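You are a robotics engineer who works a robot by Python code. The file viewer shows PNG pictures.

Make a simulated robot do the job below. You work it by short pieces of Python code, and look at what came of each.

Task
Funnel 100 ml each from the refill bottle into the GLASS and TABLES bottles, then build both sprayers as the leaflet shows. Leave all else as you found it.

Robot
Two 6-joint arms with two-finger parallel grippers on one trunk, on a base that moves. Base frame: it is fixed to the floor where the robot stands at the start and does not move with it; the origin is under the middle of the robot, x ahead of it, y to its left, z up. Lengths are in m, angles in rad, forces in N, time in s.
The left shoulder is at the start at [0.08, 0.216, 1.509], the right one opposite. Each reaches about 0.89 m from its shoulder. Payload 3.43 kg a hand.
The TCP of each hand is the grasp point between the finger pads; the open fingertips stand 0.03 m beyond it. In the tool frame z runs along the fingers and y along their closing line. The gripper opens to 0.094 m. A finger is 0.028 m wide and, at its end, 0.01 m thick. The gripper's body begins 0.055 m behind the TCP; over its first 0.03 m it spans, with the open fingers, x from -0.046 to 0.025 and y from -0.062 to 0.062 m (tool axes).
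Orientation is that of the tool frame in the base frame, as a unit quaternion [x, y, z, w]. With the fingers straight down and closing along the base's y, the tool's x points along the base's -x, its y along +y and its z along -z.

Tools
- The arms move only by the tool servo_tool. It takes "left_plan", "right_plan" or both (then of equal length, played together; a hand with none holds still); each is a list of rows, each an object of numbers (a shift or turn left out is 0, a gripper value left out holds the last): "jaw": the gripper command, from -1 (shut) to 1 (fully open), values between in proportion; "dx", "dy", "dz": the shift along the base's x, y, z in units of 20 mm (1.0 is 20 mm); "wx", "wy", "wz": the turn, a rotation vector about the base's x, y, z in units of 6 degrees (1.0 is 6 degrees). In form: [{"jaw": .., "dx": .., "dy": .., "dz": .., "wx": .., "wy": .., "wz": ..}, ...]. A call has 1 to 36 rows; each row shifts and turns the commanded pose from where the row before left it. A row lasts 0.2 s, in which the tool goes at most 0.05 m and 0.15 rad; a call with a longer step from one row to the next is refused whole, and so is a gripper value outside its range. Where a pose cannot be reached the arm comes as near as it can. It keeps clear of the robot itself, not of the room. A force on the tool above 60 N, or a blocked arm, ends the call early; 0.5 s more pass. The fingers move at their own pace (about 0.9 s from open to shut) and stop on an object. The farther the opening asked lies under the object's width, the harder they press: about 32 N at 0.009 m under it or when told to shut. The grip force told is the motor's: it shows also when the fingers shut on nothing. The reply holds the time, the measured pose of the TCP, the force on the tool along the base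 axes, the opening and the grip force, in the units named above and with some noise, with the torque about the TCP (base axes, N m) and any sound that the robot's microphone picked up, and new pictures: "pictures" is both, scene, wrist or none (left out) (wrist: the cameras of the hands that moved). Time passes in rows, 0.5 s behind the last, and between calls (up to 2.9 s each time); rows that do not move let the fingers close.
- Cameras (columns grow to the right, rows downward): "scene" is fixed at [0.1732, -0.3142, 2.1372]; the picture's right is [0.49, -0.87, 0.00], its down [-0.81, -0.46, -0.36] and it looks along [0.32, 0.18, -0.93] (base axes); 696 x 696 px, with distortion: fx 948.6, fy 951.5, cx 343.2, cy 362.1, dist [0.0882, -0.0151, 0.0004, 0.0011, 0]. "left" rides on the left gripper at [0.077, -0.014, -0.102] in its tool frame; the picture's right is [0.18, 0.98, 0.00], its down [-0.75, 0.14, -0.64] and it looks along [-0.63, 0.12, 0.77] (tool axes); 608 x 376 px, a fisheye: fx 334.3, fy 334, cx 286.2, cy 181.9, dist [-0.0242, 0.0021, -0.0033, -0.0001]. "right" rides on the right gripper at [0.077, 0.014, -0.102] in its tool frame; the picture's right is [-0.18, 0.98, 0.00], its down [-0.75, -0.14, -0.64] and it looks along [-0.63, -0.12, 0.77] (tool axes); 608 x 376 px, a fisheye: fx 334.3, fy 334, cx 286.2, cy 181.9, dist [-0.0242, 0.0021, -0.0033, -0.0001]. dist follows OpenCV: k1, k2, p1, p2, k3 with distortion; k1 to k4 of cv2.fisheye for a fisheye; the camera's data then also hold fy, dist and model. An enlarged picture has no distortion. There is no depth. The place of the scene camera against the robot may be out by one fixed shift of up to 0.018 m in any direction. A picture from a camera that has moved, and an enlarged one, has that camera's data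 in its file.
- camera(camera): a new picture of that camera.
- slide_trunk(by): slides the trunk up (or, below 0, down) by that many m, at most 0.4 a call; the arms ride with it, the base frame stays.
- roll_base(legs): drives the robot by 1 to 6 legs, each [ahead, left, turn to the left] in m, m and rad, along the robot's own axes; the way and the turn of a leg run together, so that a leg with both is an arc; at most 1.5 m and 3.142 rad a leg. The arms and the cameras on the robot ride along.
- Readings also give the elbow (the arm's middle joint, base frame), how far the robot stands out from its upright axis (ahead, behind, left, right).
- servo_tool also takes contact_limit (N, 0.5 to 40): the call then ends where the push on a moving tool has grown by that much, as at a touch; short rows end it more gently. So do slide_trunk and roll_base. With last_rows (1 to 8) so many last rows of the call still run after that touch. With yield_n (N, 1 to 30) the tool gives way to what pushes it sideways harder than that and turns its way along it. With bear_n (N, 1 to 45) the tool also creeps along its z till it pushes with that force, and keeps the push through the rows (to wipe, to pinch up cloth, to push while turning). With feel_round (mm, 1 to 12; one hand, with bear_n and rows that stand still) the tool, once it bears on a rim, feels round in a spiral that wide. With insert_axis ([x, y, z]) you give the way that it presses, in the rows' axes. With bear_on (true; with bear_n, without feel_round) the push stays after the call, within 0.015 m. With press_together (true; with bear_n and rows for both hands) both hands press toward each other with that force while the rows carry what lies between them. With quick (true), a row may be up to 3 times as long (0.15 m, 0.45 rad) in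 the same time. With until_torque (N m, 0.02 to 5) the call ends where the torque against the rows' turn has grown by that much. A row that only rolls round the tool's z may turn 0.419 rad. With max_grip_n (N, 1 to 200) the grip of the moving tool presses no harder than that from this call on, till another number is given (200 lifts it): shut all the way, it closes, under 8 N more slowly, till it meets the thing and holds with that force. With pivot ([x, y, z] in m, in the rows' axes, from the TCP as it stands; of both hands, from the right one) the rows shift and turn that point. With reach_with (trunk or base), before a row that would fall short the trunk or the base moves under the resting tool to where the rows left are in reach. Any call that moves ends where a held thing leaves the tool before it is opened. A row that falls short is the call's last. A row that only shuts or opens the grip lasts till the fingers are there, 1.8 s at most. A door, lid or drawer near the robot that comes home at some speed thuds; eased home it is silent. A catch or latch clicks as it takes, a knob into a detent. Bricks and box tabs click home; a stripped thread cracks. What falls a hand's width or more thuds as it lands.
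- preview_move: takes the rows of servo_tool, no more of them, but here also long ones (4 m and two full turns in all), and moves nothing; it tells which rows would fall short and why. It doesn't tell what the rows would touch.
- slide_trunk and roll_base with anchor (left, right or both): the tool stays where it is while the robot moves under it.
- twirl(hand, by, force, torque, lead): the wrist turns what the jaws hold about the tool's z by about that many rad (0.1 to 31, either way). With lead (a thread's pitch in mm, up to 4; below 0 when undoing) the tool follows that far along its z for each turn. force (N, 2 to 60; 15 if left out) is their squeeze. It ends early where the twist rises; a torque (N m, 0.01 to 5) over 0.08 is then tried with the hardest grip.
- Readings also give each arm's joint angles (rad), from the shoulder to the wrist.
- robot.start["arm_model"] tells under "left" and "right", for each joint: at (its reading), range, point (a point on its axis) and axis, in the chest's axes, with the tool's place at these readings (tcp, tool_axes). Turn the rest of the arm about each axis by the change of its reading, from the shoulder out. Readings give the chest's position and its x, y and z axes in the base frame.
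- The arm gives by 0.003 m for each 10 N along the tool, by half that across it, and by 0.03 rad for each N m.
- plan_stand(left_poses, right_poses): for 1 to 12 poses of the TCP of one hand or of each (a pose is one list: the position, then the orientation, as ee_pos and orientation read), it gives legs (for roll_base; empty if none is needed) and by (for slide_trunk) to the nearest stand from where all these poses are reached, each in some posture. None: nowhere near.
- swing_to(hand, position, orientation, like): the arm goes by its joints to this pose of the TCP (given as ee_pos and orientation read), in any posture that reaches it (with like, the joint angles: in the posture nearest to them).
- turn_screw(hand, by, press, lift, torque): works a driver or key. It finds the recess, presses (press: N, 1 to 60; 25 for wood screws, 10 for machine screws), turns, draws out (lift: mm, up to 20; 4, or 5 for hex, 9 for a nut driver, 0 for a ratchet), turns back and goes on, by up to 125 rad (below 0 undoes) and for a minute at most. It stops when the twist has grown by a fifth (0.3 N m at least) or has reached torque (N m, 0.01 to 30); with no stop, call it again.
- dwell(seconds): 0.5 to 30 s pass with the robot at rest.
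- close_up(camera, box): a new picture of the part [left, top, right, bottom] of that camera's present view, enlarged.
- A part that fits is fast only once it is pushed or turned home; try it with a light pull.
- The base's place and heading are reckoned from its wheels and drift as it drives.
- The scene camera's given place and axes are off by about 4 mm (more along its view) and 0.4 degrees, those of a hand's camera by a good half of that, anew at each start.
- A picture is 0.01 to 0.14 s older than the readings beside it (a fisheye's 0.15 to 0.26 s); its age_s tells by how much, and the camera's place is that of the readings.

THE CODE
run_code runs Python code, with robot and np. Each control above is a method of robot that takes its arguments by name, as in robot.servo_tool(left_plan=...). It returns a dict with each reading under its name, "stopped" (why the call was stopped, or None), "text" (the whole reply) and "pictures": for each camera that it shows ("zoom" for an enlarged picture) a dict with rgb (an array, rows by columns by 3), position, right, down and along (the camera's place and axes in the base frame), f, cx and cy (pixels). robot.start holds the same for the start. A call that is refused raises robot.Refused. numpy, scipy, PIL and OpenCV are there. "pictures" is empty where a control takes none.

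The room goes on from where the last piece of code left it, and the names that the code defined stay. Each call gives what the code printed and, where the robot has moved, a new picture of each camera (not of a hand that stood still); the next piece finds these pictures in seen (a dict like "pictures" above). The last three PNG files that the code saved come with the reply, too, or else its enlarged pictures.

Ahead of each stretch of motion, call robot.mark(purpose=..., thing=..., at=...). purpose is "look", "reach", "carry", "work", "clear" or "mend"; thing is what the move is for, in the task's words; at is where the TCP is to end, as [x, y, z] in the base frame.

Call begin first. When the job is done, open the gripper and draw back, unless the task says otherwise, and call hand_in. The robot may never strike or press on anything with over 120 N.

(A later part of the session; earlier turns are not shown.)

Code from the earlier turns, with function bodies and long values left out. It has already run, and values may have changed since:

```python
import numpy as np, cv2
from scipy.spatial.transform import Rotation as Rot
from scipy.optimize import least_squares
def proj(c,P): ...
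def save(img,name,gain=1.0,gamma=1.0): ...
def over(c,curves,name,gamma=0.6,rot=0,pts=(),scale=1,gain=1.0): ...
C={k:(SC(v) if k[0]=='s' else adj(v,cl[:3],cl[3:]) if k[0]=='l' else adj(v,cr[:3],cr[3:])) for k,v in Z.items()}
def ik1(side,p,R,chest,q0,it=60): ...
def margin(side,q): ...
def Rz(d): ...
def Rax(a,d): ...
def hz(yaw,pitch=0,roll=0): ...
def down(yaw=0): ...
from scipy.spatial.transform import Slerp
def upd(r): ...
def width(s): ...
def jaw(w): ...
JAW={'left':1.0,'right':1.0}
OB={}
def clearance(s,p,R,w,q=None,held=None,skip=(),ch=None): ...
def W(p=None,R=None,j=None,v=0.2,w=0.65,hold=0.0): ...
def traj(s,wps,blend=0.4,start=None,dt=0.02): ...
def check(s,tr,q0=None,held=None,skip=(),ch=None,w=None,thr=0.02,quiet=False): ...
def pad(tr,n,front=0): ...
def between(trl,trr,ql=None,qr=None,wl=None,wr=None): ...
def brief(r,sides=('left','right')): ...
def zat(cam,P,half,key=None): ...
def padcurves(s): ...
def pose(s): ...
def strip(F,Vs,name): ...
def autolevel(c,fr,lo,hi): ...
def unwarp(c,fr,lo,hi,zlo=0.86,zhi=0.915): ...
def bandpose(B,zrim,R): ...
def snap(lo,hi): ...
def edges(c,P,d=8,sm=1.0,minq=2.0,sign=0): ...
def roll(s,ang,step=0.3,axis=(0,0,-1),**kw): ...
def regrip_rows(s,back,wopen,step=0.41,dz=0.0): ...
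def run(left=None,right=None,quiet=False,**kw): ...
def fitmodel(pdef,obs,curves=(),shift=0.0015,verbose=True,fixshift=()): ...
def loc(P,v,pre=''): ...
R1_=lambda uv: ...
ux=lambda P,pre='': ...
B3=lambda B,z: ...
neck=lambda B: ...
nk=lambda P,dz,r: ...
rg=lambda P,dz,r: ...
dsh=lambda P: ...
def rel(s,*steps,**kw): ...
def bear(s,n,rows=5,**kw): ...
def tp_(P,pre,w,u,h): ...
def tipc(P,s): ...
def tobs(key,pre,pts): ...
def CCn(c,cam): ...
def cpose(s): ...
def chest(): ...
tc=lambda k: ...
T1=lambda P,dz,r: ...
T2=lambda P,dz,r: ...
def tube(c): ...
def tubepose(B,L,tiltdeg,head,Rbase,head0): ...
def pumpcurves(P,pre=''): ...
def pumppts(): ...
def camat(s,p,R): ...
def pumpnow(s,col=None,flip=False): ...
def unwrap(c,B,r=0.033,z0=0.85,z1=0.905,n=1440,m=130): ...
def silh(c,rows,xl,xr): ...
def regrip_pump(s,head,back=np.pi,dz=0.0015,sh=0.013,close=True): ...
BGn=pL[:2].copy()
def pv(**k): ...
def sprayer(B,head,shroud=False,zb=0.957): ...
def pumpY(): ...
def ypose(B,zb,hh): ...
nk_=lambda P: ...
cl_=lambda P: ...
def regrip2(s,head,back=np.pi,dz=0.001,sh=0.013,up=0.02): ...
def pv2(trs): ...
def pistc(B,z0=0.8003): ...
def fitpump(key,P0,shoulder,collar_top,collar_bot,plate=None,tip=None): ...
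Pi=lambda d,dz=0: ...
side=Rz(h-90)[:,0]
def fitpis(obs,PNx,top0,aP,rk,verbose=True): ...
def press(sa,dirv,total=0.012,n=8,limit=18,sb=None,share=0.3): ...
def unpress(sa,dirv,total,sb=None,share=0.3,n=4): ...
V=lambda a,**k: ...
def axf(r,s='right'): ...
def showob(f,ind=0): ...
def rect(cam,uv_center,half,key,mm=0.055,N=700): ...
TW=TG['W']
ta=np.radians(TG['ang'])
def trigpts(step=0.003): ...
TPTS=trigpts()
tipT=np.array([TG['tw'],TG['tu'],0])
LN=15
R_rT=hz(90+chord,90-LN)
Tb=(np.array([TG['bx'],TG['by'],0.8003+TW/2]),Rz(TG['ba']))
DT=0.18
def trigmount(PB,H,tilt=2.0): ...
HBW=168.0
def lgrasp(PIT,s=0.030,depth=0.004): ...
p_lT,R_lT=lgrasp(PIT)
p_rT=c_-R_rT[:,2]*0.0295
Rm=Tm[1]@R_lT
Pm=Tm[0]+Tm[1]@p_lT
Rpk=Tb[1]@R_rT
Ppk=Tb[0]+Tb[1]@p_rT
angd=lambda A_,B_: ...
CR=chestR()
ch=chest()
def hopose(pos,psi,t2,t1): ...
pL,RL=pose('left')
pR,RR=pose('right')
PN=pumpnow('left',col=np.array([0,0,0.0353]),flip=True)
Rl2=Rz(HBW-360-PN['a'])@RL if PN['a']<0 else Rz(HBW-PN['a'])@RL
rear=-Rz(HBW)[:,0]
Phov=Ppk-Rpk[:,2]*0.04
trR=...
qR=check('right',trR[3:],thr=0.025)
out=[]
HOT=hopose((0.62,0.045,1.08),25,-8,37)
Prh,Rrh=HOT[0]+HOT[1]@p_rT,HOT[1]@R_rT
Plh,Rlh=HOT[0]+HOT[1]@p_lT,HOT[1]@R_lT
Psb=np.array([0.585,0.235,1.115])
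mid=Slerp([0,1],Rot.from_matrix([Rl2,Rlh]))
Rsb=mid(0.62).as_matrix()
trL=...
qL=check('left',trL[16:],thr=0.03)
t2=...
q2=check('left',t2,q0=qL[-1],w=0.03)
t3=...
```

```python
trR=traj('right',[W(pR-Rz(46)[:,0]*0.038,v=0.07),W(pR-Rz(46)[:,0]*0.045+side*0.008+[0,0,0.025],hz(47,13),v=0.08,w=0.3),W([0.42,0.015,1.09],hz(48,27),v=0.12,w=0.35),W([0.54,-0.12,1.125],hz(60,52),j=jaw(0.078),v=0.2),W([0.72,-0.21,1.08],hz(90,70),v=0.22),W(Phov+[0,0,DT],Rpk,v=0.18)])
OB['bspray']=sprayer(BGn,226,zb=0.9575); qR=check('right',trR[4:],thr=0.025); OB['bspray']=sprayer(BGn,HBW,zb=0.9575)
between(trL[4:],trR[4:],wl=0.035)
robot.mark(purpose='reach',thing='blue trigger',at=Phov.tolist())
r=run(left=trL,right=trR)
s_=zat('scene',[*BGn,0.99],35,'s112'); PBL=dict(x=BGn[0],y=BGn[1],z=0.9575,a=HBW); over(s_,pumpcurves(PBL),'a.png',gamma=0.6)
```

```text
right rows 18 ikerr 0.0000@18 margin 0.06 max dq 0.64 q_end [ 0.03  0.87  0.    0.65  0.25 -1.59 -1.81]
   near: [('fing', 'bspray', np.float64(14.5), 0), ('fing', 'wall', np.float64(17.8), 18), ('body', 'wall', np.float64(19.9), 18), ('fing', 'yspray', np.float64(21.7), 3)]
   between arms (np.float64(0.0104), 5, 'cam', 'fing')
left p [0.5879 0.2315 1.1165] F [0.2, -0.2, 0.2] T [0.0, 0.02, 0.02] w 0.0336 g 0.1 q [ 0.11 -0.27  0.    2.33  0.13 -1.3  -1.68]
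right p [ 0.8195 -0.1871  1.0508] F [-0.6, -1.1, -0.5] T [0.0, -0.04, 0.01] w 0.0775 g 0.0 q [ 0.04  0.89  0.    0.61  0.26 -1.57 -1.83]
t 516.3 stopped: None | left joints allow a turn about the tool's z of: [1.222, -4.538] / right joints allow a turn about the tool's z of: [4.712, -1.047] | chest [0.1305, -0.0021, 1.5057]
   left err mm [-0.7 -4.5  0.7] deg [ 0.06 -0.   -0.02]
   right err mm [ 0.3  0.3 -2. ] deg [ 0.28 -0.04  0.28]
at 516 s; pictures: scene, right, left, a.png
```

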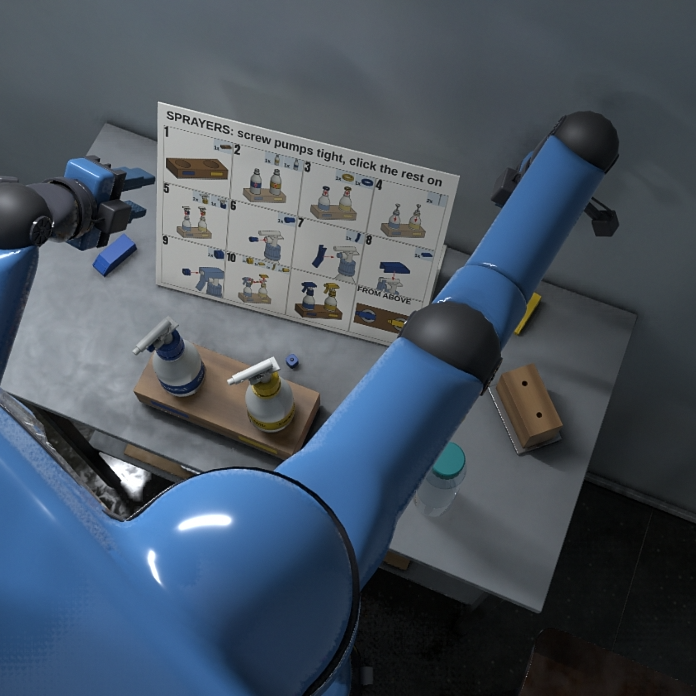

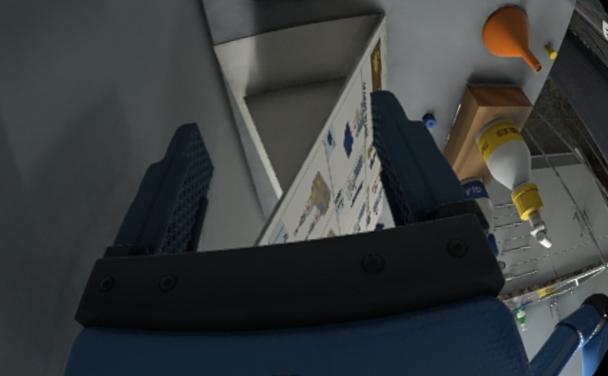

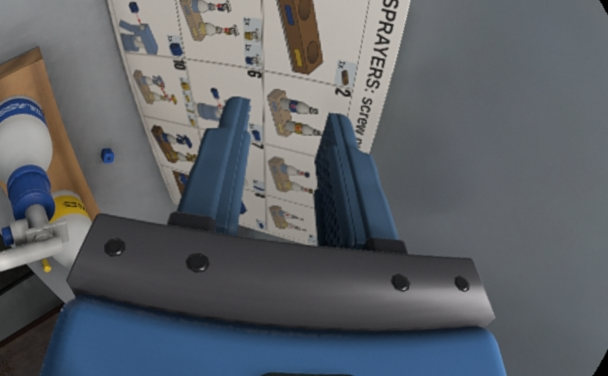

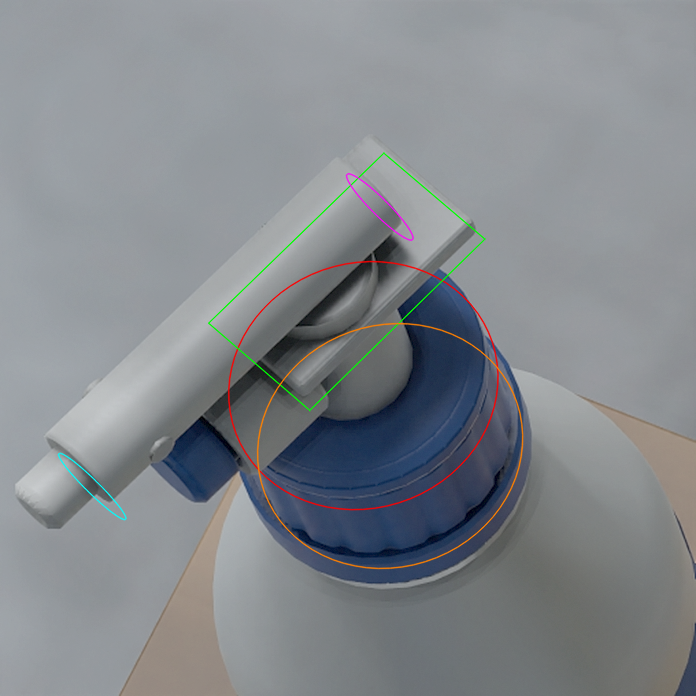

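```python
robot.mark(purpose='reach',thing='blue trigger',at=Phov.tolist())
r=upd(robot.slide_trunk(by=-DT)); brief(r)
def trigcurves(o,RT):
    out=[]
    ear=np.array([[0.0126,-0.0025],[0,-0.0044],[0,0.0044],[0.0126,0.0025]])
    d=np.array([np.cos(ta),np.sin(ta)]); n=np.array([-d[1],d[0]]); b0=np.array([0.035,0]); k=0.0025*np.tan(ta/2)
    out2=np.vstack([ear,[[0.035-k,0.0025]],[tipT[:2]+n*0.0025],[tipT[:2]-n*0.0025],[[0.035+k,-0.0025]],ear[:1]])
    for z_ in(TW/2,-TW/2): out.append(o+np.c_[out2,np.full(len(out2),z_)]@RT.T)
    return out
c=zat('right',Tb[0]+Tb[1]@(tipT/2),75,'r113'); over(c,trigcurves(*Tb)+padcurves('right'),'a.png',gamma=0.45); save(c['rgb'],'b.png',gamma=0.4)
```

```text
left p [0.5879 0.2315 0.9375] F [0.2, 0.6, -0.3] T [-0.03, 0.01, 0.03] w 0.0336 g 0.0 q [ 0.11 -0.27  0.    2.34  0.13 -1.3  -1.68]
right p [ 0.8182 -0.187   0.8704] F [0.1, 0.4, 0.3] T [-0.03, 0.02, -0.01] w 0.0775 g 0.0 q [ 0.04  0.9   0.    0.6   0.26 -1.57 -1.83]
t 519.1 stopped: None |  | chest [0.1313, -0.0002, 1.3257]
at 519 s; pictures: scene, right, left, a.png, b.png
```

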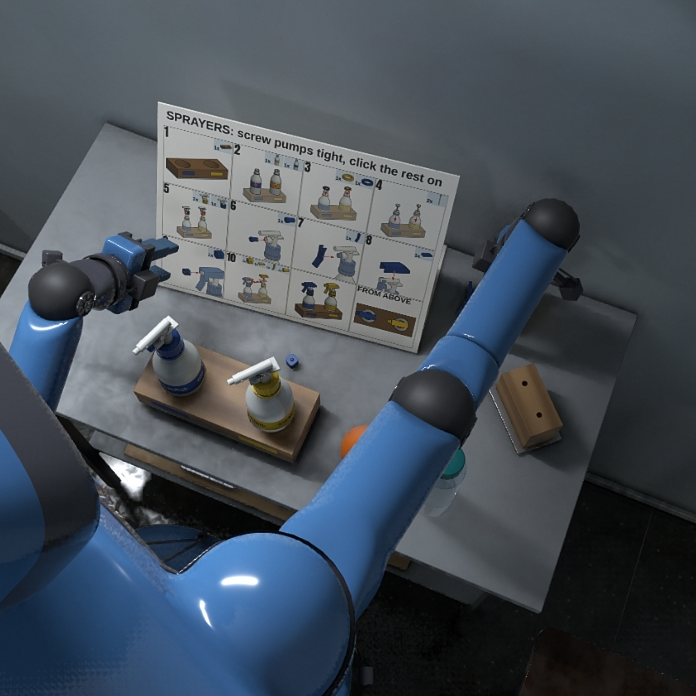

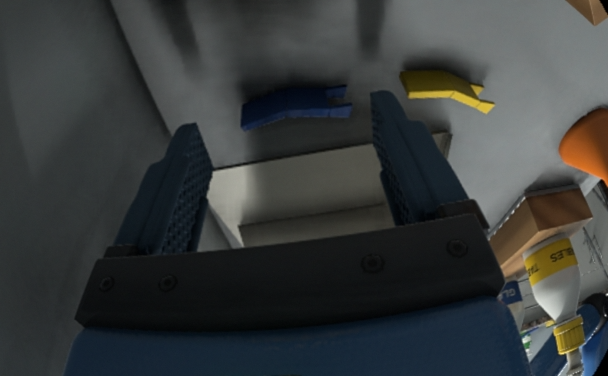

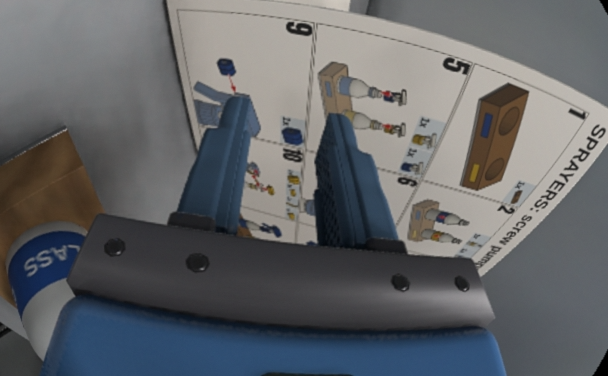

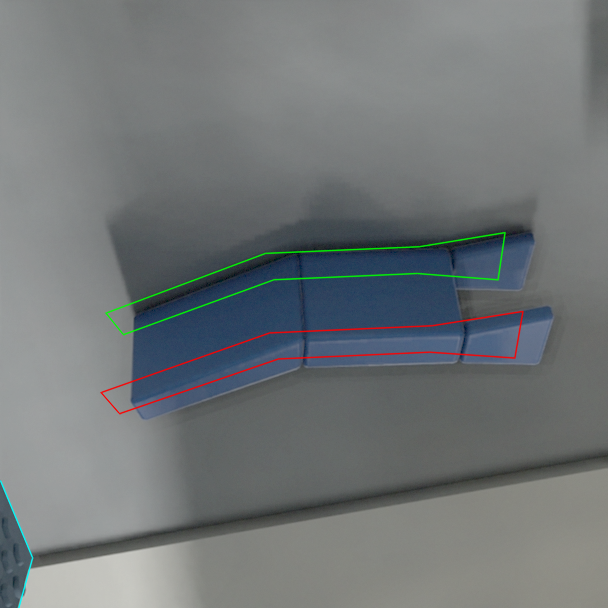

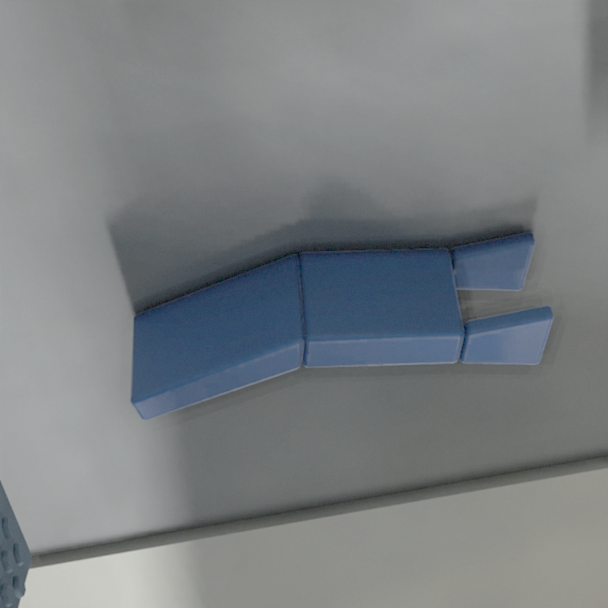

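```python
def tcorn(P,name,top):
    a_=np.radians(P['ang']); d=np.array([np.cos(a_),np.sin(a_)]); n=np.array([-d[1],d[0]]); t=P['t']; k=t*np.tan(a_/2); tip=np.array([P['l2'],0])+d*P['l3']
    q={'er':[0,-P['e1']],'ef':[0,P['e2']],'rr':[P['l1'],-t],'rf':[P['l1'],t],'br':[P['l2']+k,-t],'bf':[P['l2']-k,t],'tr':tip-n*t,'tf':tip+n*t}[name]
    return np.r_[q,(1 if top else -1)*P['W']/2]
TS=dict(ang=24.9,t=0.0025,l1=0.0126,l2=0.035,l3=0.0266,e1=0.0044,e2=0.0044,W=0.0172)
pd_=dict(x=(Tb[0][0],0.01),y=(Tb[0][1],0.01),z=(Tb[0][2],0.003),a=(2.3,5),ang=(24.9,2),t=(0.0025,0.0005),l1=(0.0126,0.001),l2=(0.035,0.001),l3=(0.0266,0.001),e1=(0.0044,0.001),e2=(0.0044,0.001),W=(0.0172,0.0005))
pts={('er',1):(552,319),('ef',1):(540,364),('rr',1):(464,335),('rf',1):(460,362),('br',1):(305,340),('bf',1):(303,367),('tr',1):(133,401),('tf',1):(146,419),('er',0):(532,232),('rr',0):(451,249),('br',0):(299,253),('tr',0):(135,317)}
ob=[('r113',lambda P,k=k:loc(P,tcorn(P,*k)),uv) for k,uv in pts.items()]
F_=fitmodel(pd_,ob,fixshift=('r113',))
```

```text
{'x': (0.7751, 0.0008), 'y': (-0.1685, 0.0022), 'z': (0.81, 0.0025), 'a': (0.9725, 0.6497), 'ang': (23.514, 1.0446), 't': (0.0024, 0.0002), 'l1': (0.0119, 0.0003), 'l2': (0.0341, 0.0007), 'l3': (0.027, 0.0005), 'e1': (0.0051, 0.0004), 'e2': (0.0036, 0.0004), 'W': (0.0185, 0.0004)}
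shifts []
[('r113', (552, 319), [0.1, -0.9]), ('r113', (540, 364), [1.4, 0.5]), ('r113', (464, 335), [0.5, 0.3]), ('r113', (460, 362), [0.6, -1.3]), ('r113', (305, 340), [-1.0, -0.3]), ('r113', (303, 367), [7.6, -2.1]), ('r113', (133, 401), [-1.4, -0.2]), ('r113', (146, 419), [1.5, 2.5]), ('r113', (532, 232), [-0.9, 1.1]), ('r113', (451, 249), [-2.2, 1.2]), ('r113', (299, 253), [-1.4, 0.9]), ('r113', (135, 317), [0.1, -1.8])]
at 519 s; pictures: none, as the robot has not moved
```

```python
TS={k:float(F_[k]) for k in TS}; TS['W']=0.0182; TW=TS['W']
def trigcurves(o,RT):
    return [o+np.array([tcorn(TS,n,top) for n in('rr','er','ef','rf','bf','tf','tr','br','rr','rf')])@RT.T for top in(1,0)]
Tb=(np.array([F_['x'],F_['y'],F_['z']]),Rz(F_['a']))
R_rT=hz(90+12,90-LN); c_=(tcorn(TS,'er',0)+tcorn(TS,'tr',0))/2+[0,0,0.007]; p_rT=c_-R_rT[:,2]*0.0295
Rpk=Tb[1]@R_rT; Ppk=Tb[0]+Tb[1]@p_rT; pR,RR=pose('right'); print(Ppk-pR)
tr=traj('right',[W(Ppk+[0,0,0.018],Rpk,v=0.06),W(Ppk+[0,0,0.004],Rpk,v=0.06)],blend=0.2); check('right',tr,thr=0.03)
robot.mark(purpose='reach',thing='blue trigger',at=Ppk.tolist())
tr=traj('right',[W(Ppk+[0,0,0.02],Rpk,v=0.025),W(Ppk,Rpk,v=0.025)],blend=0); r=run(right=tr,contact_limit=3)
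c=zat('right',Tb[0]+Tb[1]@(tipT/2),120,'r114'); over(c,trigcurves(*Tb)+padcurves('right'),'a.png',gamma=0.45)
```

```text
[-0.0063  0.0124 -0.0348]
right rows 4 ikerr 0.0000@3 margin 0.42 max dq 0.05 q_end [ 0.02  0.88  0.    0.54  0.25 -1.48 -1.85]
   near: [('fing', 'table', np.float64(7.8), 4), ('fing', 'wall', np.float64(17.8), 0), ('body', 'wall', np.float64(19.8), 0), ('body', 'leaflet', np.float64(20.0), 3)]
right p [ 0.8119 -0.1735  0.8349] F [-0.2, -0.7, 0.1] T [0.0, -0.01, -0.01] w 0.0775 g 0.1 q [ 0.01  0.91  0.    0.46  0.25 -1.44 -1.85]
t 521.6 stopped: None | right joints allow a turn about the tool's z of: [4.712, -1.047] | chest [0.1315, -0.0002, 1.3256]
   right err mm [ 0.2  0.9 -0.5] deg [-0.18 -0.24 -0.1 ]
at 522 s; pictures: scene, right, a.png
```

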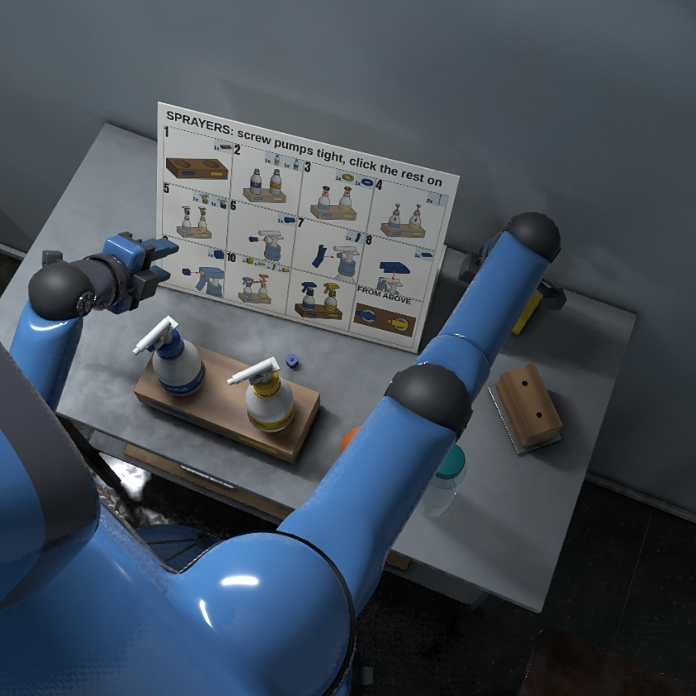

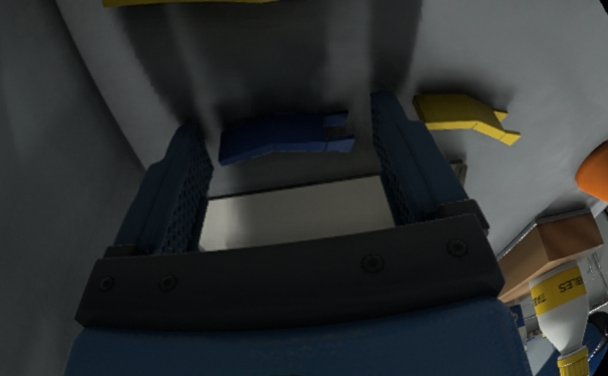

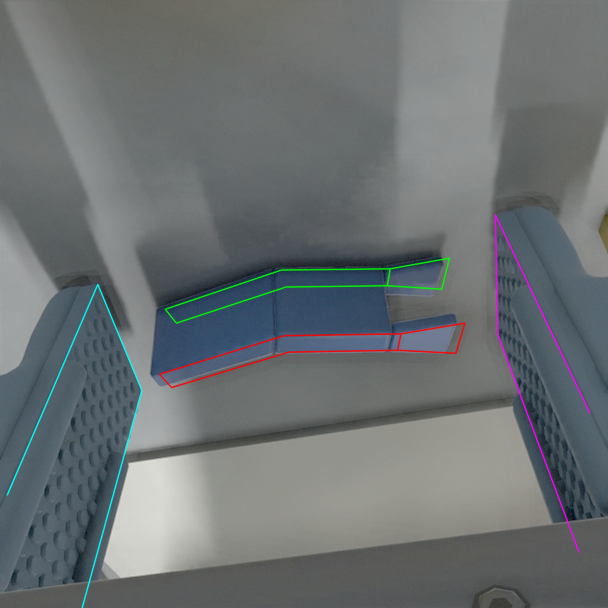

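```python
pR,RR=pose('right')
r=upd(robot.servo_tool(right_plan=[V(-RR[:,1]*0.0015,jaw=jaw(0.068)),dict(jaw=-1.0)],max_grip_n=12)); JAW['right']=-1.0; brief(r,('right',))
robot.mark(purpose='carry',thing='blue trigger',at=(pR+[0,0,DT]).tolist())
r=upd(robot.slide_trunk(by=DT)); brief(r)
def heldT_(s,pT,RT_):
    p,R=pose(s); RT=R@RT_.T; return p-RT@pT,RT
Tn=heldT_('right',p_rT,R_rT)
c=zat('right',Tn[0]+Tn[1]@(tipT/2),85,'r115'); over(c,trigcurves(*Tn)+padcurves('right'),'a.png',gamma=0.45); save(c['rgb'],'b.png',gamma=0.4)
```

```text
right p [ 0.8136 -0.1739  0.8343] F [-0.1, 0.6, 1.5] T [0.0, 0.01, 0.03] w 0.0611 g 9.5 q [ 0.02  0.94  0.    0.41  0.26 -1.41 -1.86]
t 523.8 stopped: None | right joints allow a turn about the tool's z of: [4.887, -1.047] | chest [0.1314, -0.0002, 1.3256]
left p [0.5879 0.2312 1.1166] F [0.0, 0.6, -1.3] T [-0.02, 0.01, -0.01] w 0.0336 g 0.0 q [ 0.11 -0.27  0.    2.34  0.13 -1.31 -1.68]
right p [ 0.8137 -0.1733  1.015 ] F [0.6, -0.5, 0.8] T [-0.02, 0.0, -0.01] w 0.0611 g 9.6 q [ 0.02  0.93  0.    0.42  0.25 -1.42 -1.86]
t 527.2 stopped: None |  | chest [0.1293, -0.0007, 1.5043]
at 527 s; pictures: scene, right, left, a.png, b.png
```

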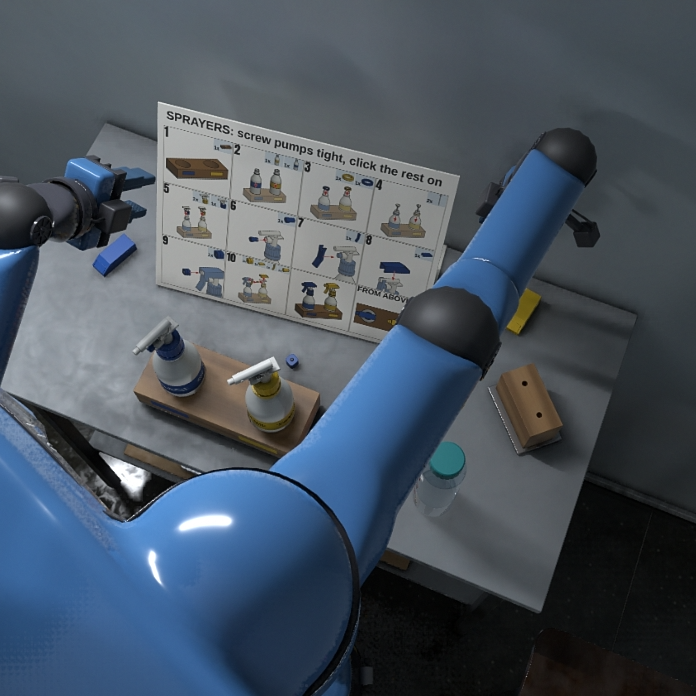

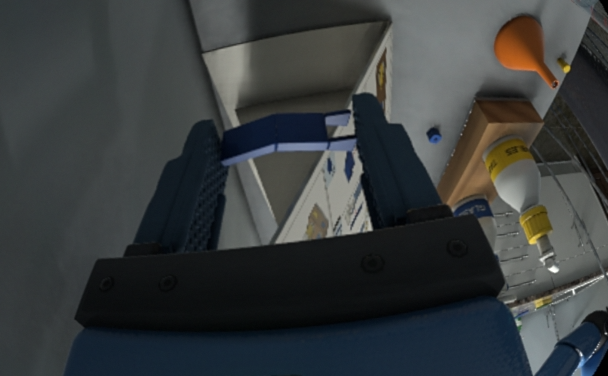

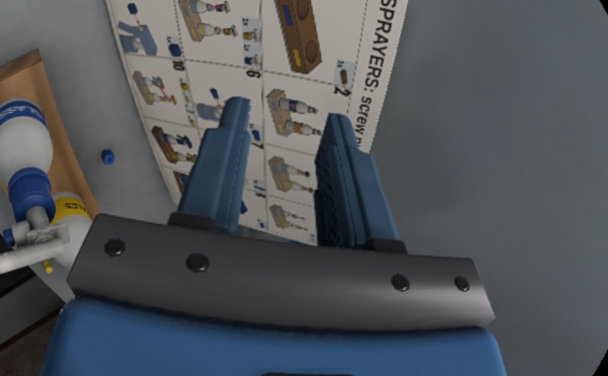

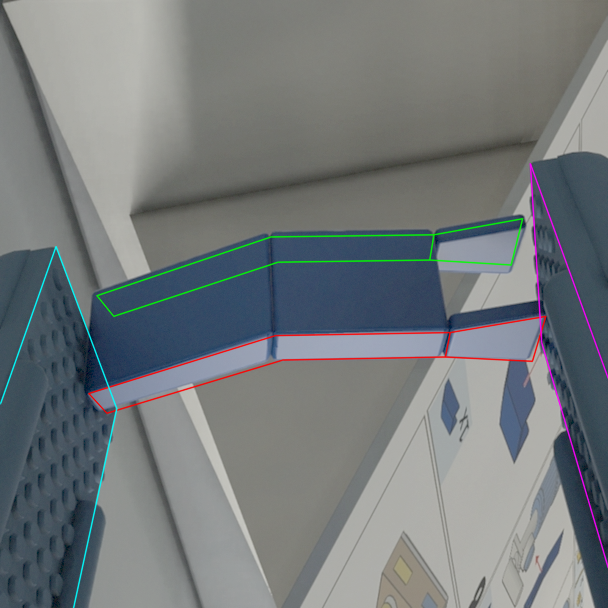

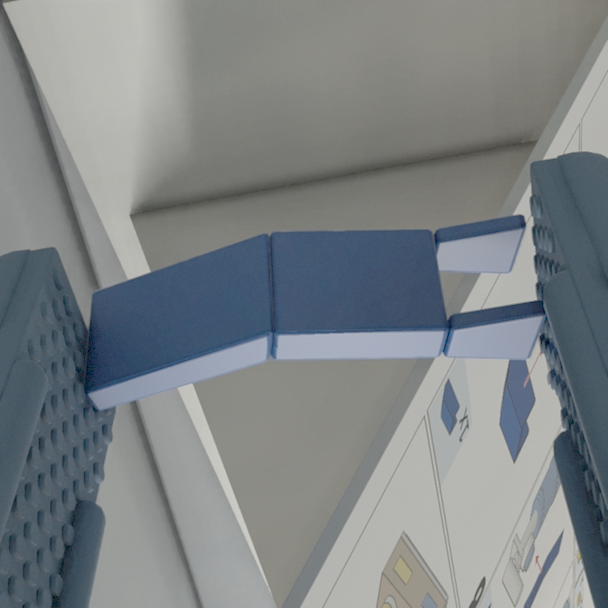

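```python
Prh,Rrh=HOT[0]+HOT[1]@p_rT,HOT[1]@R_rT; Plh,Rlh=HOT[0]+HOT[1]@p_lT,HOT[1]@R_lT
pR,RR=pose('right'); pL,RL=pose('left'); sl_=Slerp([0,1],Rot.from_matrix([RR,Rrh]))
heldTr=(TPTS-p_rT)@R_rT
trR=traj('right',[W([0.775,-0.195,1.03],sl_(0.1).as_matrix(),v=0.15),W([0.70,-0.15,1.07],sl_(0.5).as_matrix(),v=0.2),W(Prh,Rrh,v=0.2,hold=0.3)])
qR=check('right',trR,held=heldTr,w=0.061,thr=0.04)
trL=traj('left',[W(Plh-Rlh[:,2]*0.06+[0,0.02,0.005],Rlh,v=0.13),W(Plh-Rlh[:,2]*0.025,Rlh,v=0.08,hold=0.4)]); qL=check('left',trL,thr=0.04)
between(trL,trR,wr=0.061); t=pv(left=trL,right=trR); print(t,len(trL),len(trR))
if t=='ok':
    robot.mark(purpose='carry',thing='blue trigger',at=Prh.tolist())
    r=run(left=trL,right=trR)
    Tn=heldT_('right',p_rT,R_rT)
    c=zat('left',Tn[0]+Tn[1]@(tipT/2),85,'l116'); over(c,trigcurves(*Tn)+padcurves('left'),'a.png',gamma=0.45)
    c=zat('right',Tn[0]+Tn[1]@(tipT/2+[0,0.012,0]),100,'r116'); over(c,trigcurves(*Tn)+padcurves('left'),'b.png',gamma=0.45)
```

```text
right rows 13 ikerr 0.0000@5 margin 0.06 max dq 0.21 q_end [-0.18  0.37  0.    1.46  0.94 -1.84 -1.76]
   near: [('body', 'wall', np.float64(20.3), 0), ('fing', 'wall', np.float64(27.1), 0), ('fing', 'leaflet', np.float64(28.7), 0), ('body', 'leaflet', np.float64(35.1), 0), ('held', 'leaflet', np.float64(36.1), 0)]
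left rows 15 ikerr 0.0000@0 margin 0.22 max dq 0.13 q_end [-0.22 -0.34  0.    2.19  0.42 -0.85 -2.49]
   near: []
   between arms (np.float64(0.0103), 15, 'fing', 'fing')
ok 16 14
left p [0.5846 0.0681 1.1046] F [0.1, -0.1, -0.1] T [0.01, 0.0, -0.01] w 0.0336 g 0.0 q [-0.22 -0.34  0.    2.2   0.42 -0.86 -2.48]
right p [0.6295 0.0225 1.0944] F [-0.5, -0.5, -0.6] T [-0.02, 0.0, -0.04] w 0.0611 g 9.4 q [-0.18  0.36  0.    1.46  0.94 -1.85 -1.76]
t 530.7 stopped: None | left joints allow a turn about the tool's z of: [0.524, -5.411] / right joints allow a turn about the tool's z of: [4.712, -1.222] | chest [0.1294, -0.0007, 1.5043]
   left err mm [-0.9  1.9  0.1] deg [-0.08  0.39 -0.1 ]
   right err mm [-2.5 -2.2  0.1] deg [-0.07  0.23 -0.12]
at 531 s; pictures: scene, right, left, a.png, b.png
```

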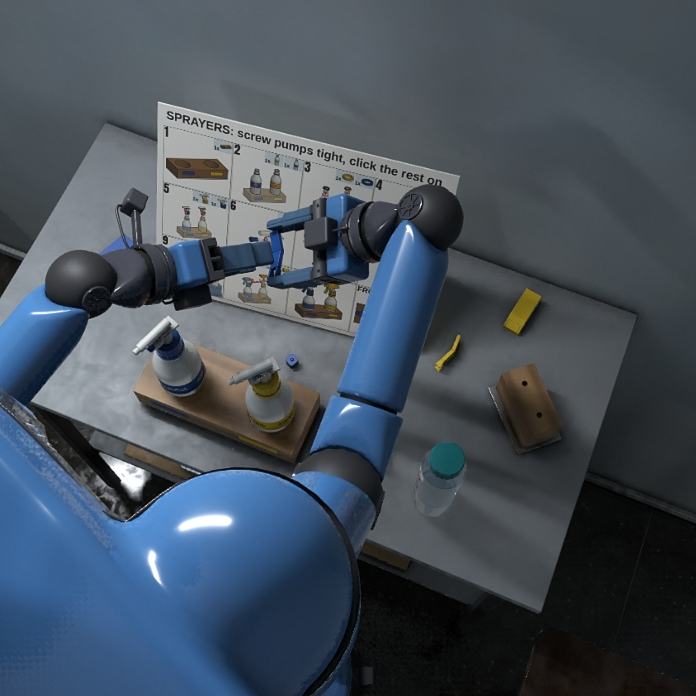

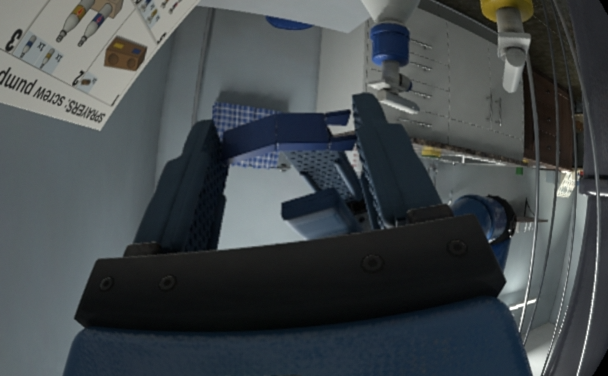

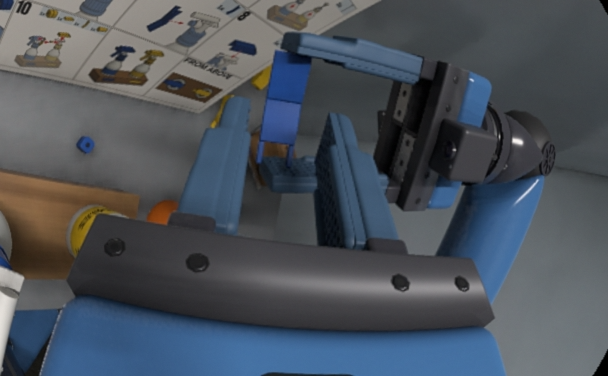

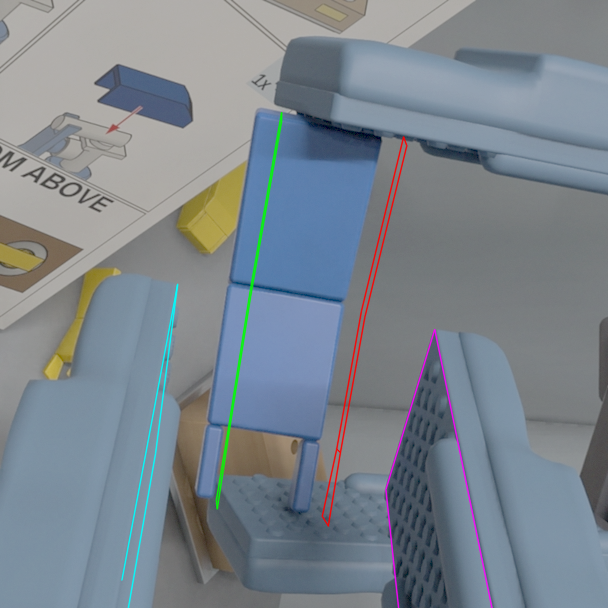

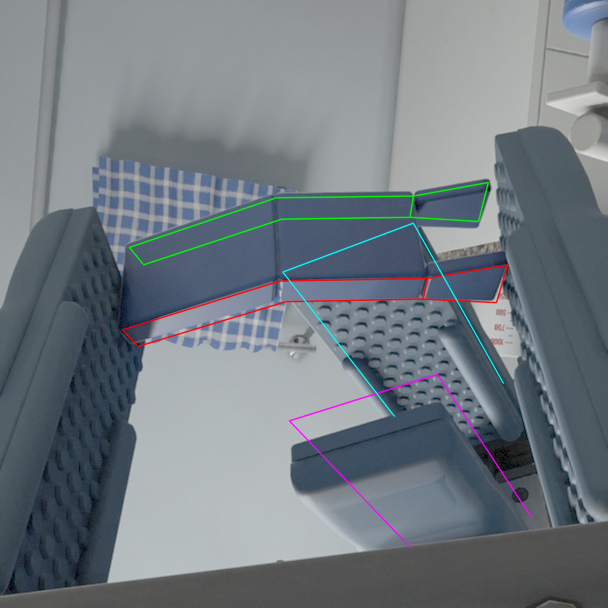

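```python
def fitrel(Tn,lobs,robs=(),wl=None,rot=0.5,sig=0.01):
    "offset of the trigger (and the right camera with it) in the left hand's world"
    pL,RL=pose('left'); c0=Tn[0]+Tn[1]@np.array([0.03,0,0]); w_=width('left')/2+0.0007
    def T(x):
        D=Rot.from_rotvec(x[3:6]).as_matrix(); return c0+x[:3]+D@(Tn[0]-c0),D@Tn[1],D
    def f(x,lab=None):
        o,RT,D=T(x); out=[]
        for k,pt,uv in lobs:
            q=tcorn(TS,*pt) if isinstance(pt,tuple) else pt
            e=proj(C[k],o+RT@q)[0]-uv; out+=list(e/1.5)
            if lab is not None: lab.append((pt,np.round(e,1).tolist()))
        for k,(sx,sy),uv in robs:
            P=pL+RL@np.array([sx*0.0137,sy*w_,0.029]); P=c0+D.T@(P-c0-x[:3]); e=proj(C[k],P)[0]-uv; out+=list(e/2.5)
            if lab is not None: lab.append(('pad',np.round(e,1).tolist()))
        return np.r_[out,x[:3]/sig,x[3:]/np.radians(rot)]
    s=least_squares(f,np.zeros(6),x_scale=[.001]*3+[.01]*3,loss='soft_l1'); lab=[]; f(s.x,lab)
    print('shift (trigger axes) mm',np.round(Tn[1].T@s.x[:3]*1000,1),'deg',np.round(np.degrees(Tn[1].T@s.x[3:]),1),lab)
    return T(s.x)[:2]
lobs=[('l116',('rf',0),(209,422)),('l116',('rf',1),(322,437)),('l116',('bf',0),(231,284)),('l116',('bf',1),(343,300)),('l116',('tf',0),(257,110)),('l116',('ef',0),(197,495)),('l116',('ef',1),(307,512))]
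robs=[('r116',(1,1),(291,447)),('r116',(-1,1),(440,403))]
Tl=fitrel(Tn,lobs,robs,rot=1.0)
over(C['l116'],trigcurves(*Tl),'a.png',gamma=0.45)
pL,RL=pose('left'); Pg=Tl[0]+Tl[1]@p_lT; Rg=Tl[1]@R_lT; print(RL.T@(Pg-pL),np.degrees(Rot.from_matrix(RL.T@Rg).as_rotvec()))
```

```text
shift (trigger axes) mm [ 1.4 -2.8 -3.3] deg [-0.4  0.1  1.3] [(('rf', 0), [-0.1, -1.4]), (('rf', 1), [-2.6, 1.4]), (('bf', 0), [-1.3, 0.6]), (('bf', 1), [-0.0, 4.6]), (('tf', 0), [0.4, 0.9]), (('ef', 0), [0.9, -1.1]), (('ef', 1), [0.5, -1.2]), ('pad', [2.6, -1.5]), ('pad', [3.0, -1.2])]
[-0.0042 -0.0011  0.0289] [-0.3572  1.4141 -0.1998]
at 531 s; pictures: a.png
```

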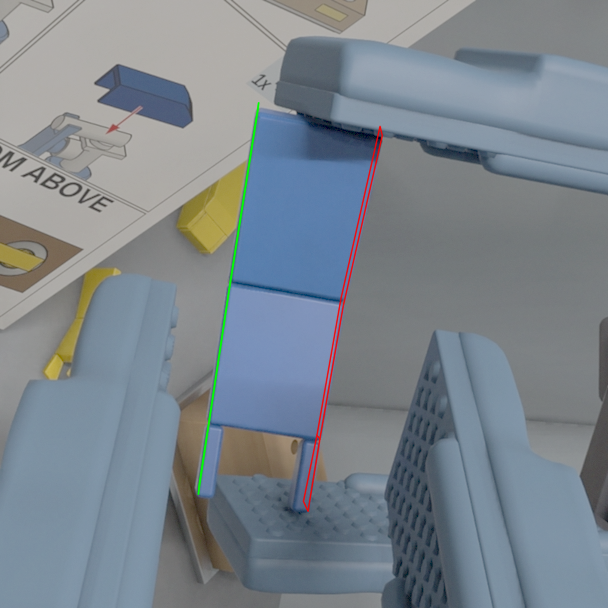

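```python
robot.mark(purpose='reach',thing='blue trigger',at=Pg.tolist())
tr=traj('left',[W(Pg-Rg[:,2]*0.015,Rg,v=0.04),W(Pg,Rg,j=jaw(0.029),v=0.04,hold=0.4)],blend=0.2); r=run(left=tr)
Tn=heldT_('right',p_rT,R_rT); Tq=heldT_('left',p_lT,R_lT)
c=zat('left',Tq[0]+Tq[1]@(tipT/2),85,'l117'); over(c,trigcurves(*Tq)+padcurves('left'),'a.png',gamma=0.45)
c=zat('right',Tn[0]+Tn[1]@(tipT/2+[0,0.008,0]),100,'r117'); 
w_=width('left')/2+0.0007; over(c,trigcurves(*Tn)+[Tn[0]+(p_lT+np.array([[.0137,y,-.03],[.0137,y,.029],[-.0137,y,.029],[-.0137,y,-.03]])@R_lT.T)@Tn[1].T for y in(w_,-w_)],'b.png',gamma=0.45)
```

```text
left p [0.6027 0.0521 1.0882] F [0.3, 0.0, -0.5] T [0.01, 0.01, 0.03] w 0.0287 g 0.1 q [-0.27 -0.3   0.    2.1   0.37 -0.76 -2.43]
t 532.2 stopped: None | left joints allow a turn about the tool's z of: [0.524, -5.411] | chest [0.1292, -0.0007, 1.5043]
   left err mm [ 0.4 -0.  -1.1] deg [-0.18 -0.5  -0.11]
at 532 s; pictures: scene, left, a.png, b.png
```

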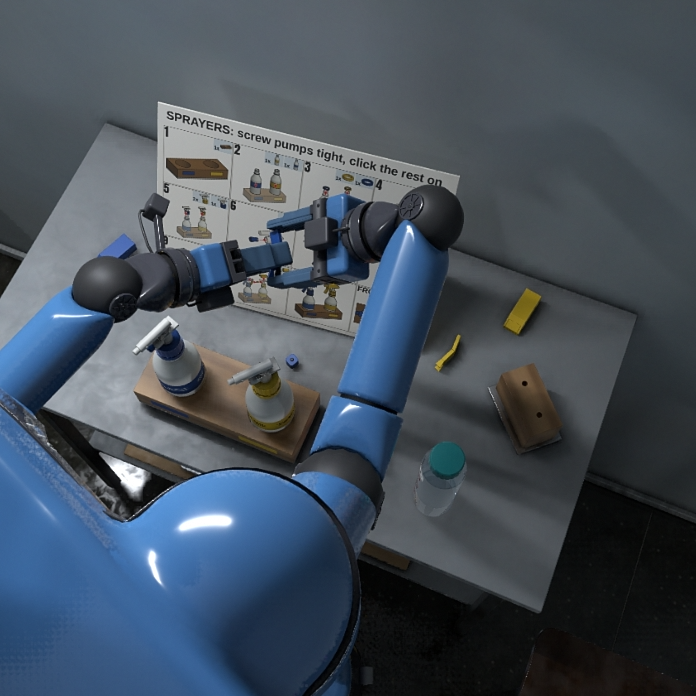

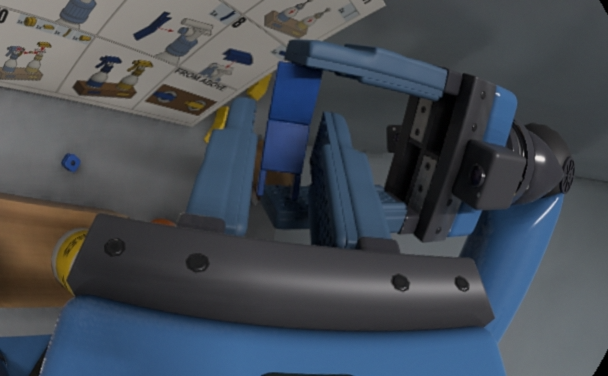

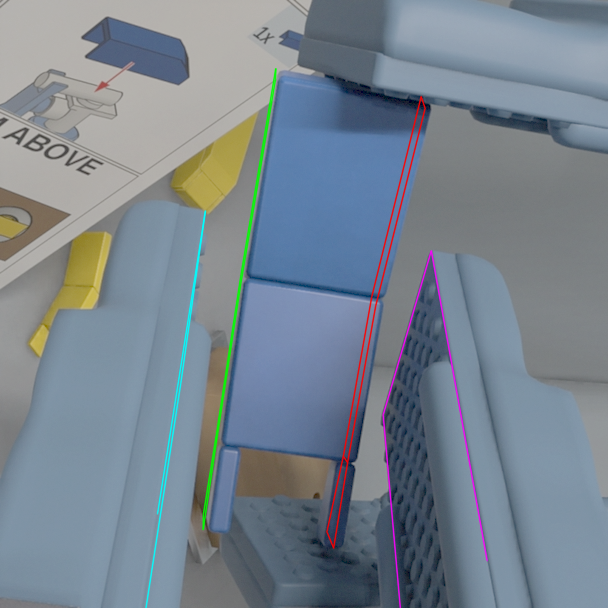

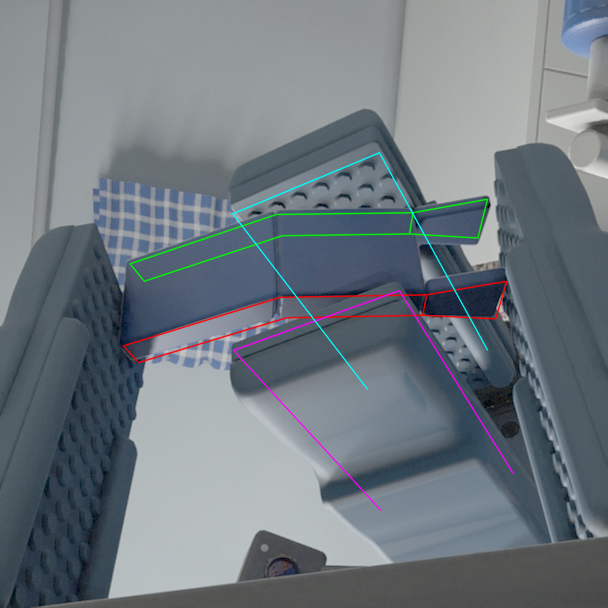

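```python
pL,RL=pose('left')
r=upd(robot.servo_tool(left_plan=[V(RL[:,1]*0.0007,jaw=jaw(0.023)),dict(jaw=-1.0)],max_grip_n=10)); JAW['left']=-1.0; brief(r)
robot.mark(purpose='clear',thing='blue trigger',at=pose('right')[0].tolist())
r=upd(robot.servo_tool(right_plan=[dict(jaw=jaw(0.072)),{},{}])); JAW['right']=jaw(0.072); brief(r)
Tn=heldT_('right',p_rT,R_rT); Tq=heldT_('left',p_lT,R_lT)
c=zat('left',Tq[0]+Tq[1]@(tipT/2),85,'l118'); over(c,trigcurves(*Tq),'a.png',gamma=0.45)
c=zat('right',Tn[0]+Tn[1]@(tipT/2+[0,0.008,0]),85,'r118'); save(c['rgb'],'b.png',gamma=0.45)
s_=zat('scene',Tq[0]+Tq[1]@(tipT/2),36,'s118'); over(s_,trigcurves(*Tq)+padcurves('left'),'c.png',gamma=0.6)
```

```text
left p [0.6014 0.0518 1.0893] F [0.0, 0.2, 0.3] T [-0.01, 0.04, 0.03] w 0.0187 g 9.0 q [-0.28 -0.3   0.    2.1   0.37 -0.77 -2.43]
right p [0.6293 0.0226 1.0945] F [0.2, 0.4, -0.5] T [-0.05, -0.03, -0.06] w 0.0611 g 9.9 q [-0.18  0.36  0.    1.46  0.94 -1.84 -1.76]
t 534.1 stopped: None | left joints allow a turn about the tool's z of: [0.524, -5.411] | chest [0.1291, -0.0007, 1.5043]
left p [0.6015 0.0517 1.0894] F [-0.4, 0.6, -0.7] T [0.0, 0.03, 0.01] w 0.0187 g 9.1 q [-0.28 -0.3   0.    2.1   0.37 -0.77 -2.43]
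right p [0.6297 0.0225 1.0944] F [-0.2, 0.1, -0.1] T [-0.01, -0.01, 0.01] w 0.0719 g 0.1 q [-0.18  0.36  0.    1.46  0.94 -1.84 -1.76]
t 535.3 stopped: None | right joints allow a turn about the tool's z of: [4.712, -1.222] | chest [0.1292, -0.0007, 1.5043]
at 535 s; pictures: scene, right, left, a.png, b.png, c.png
```

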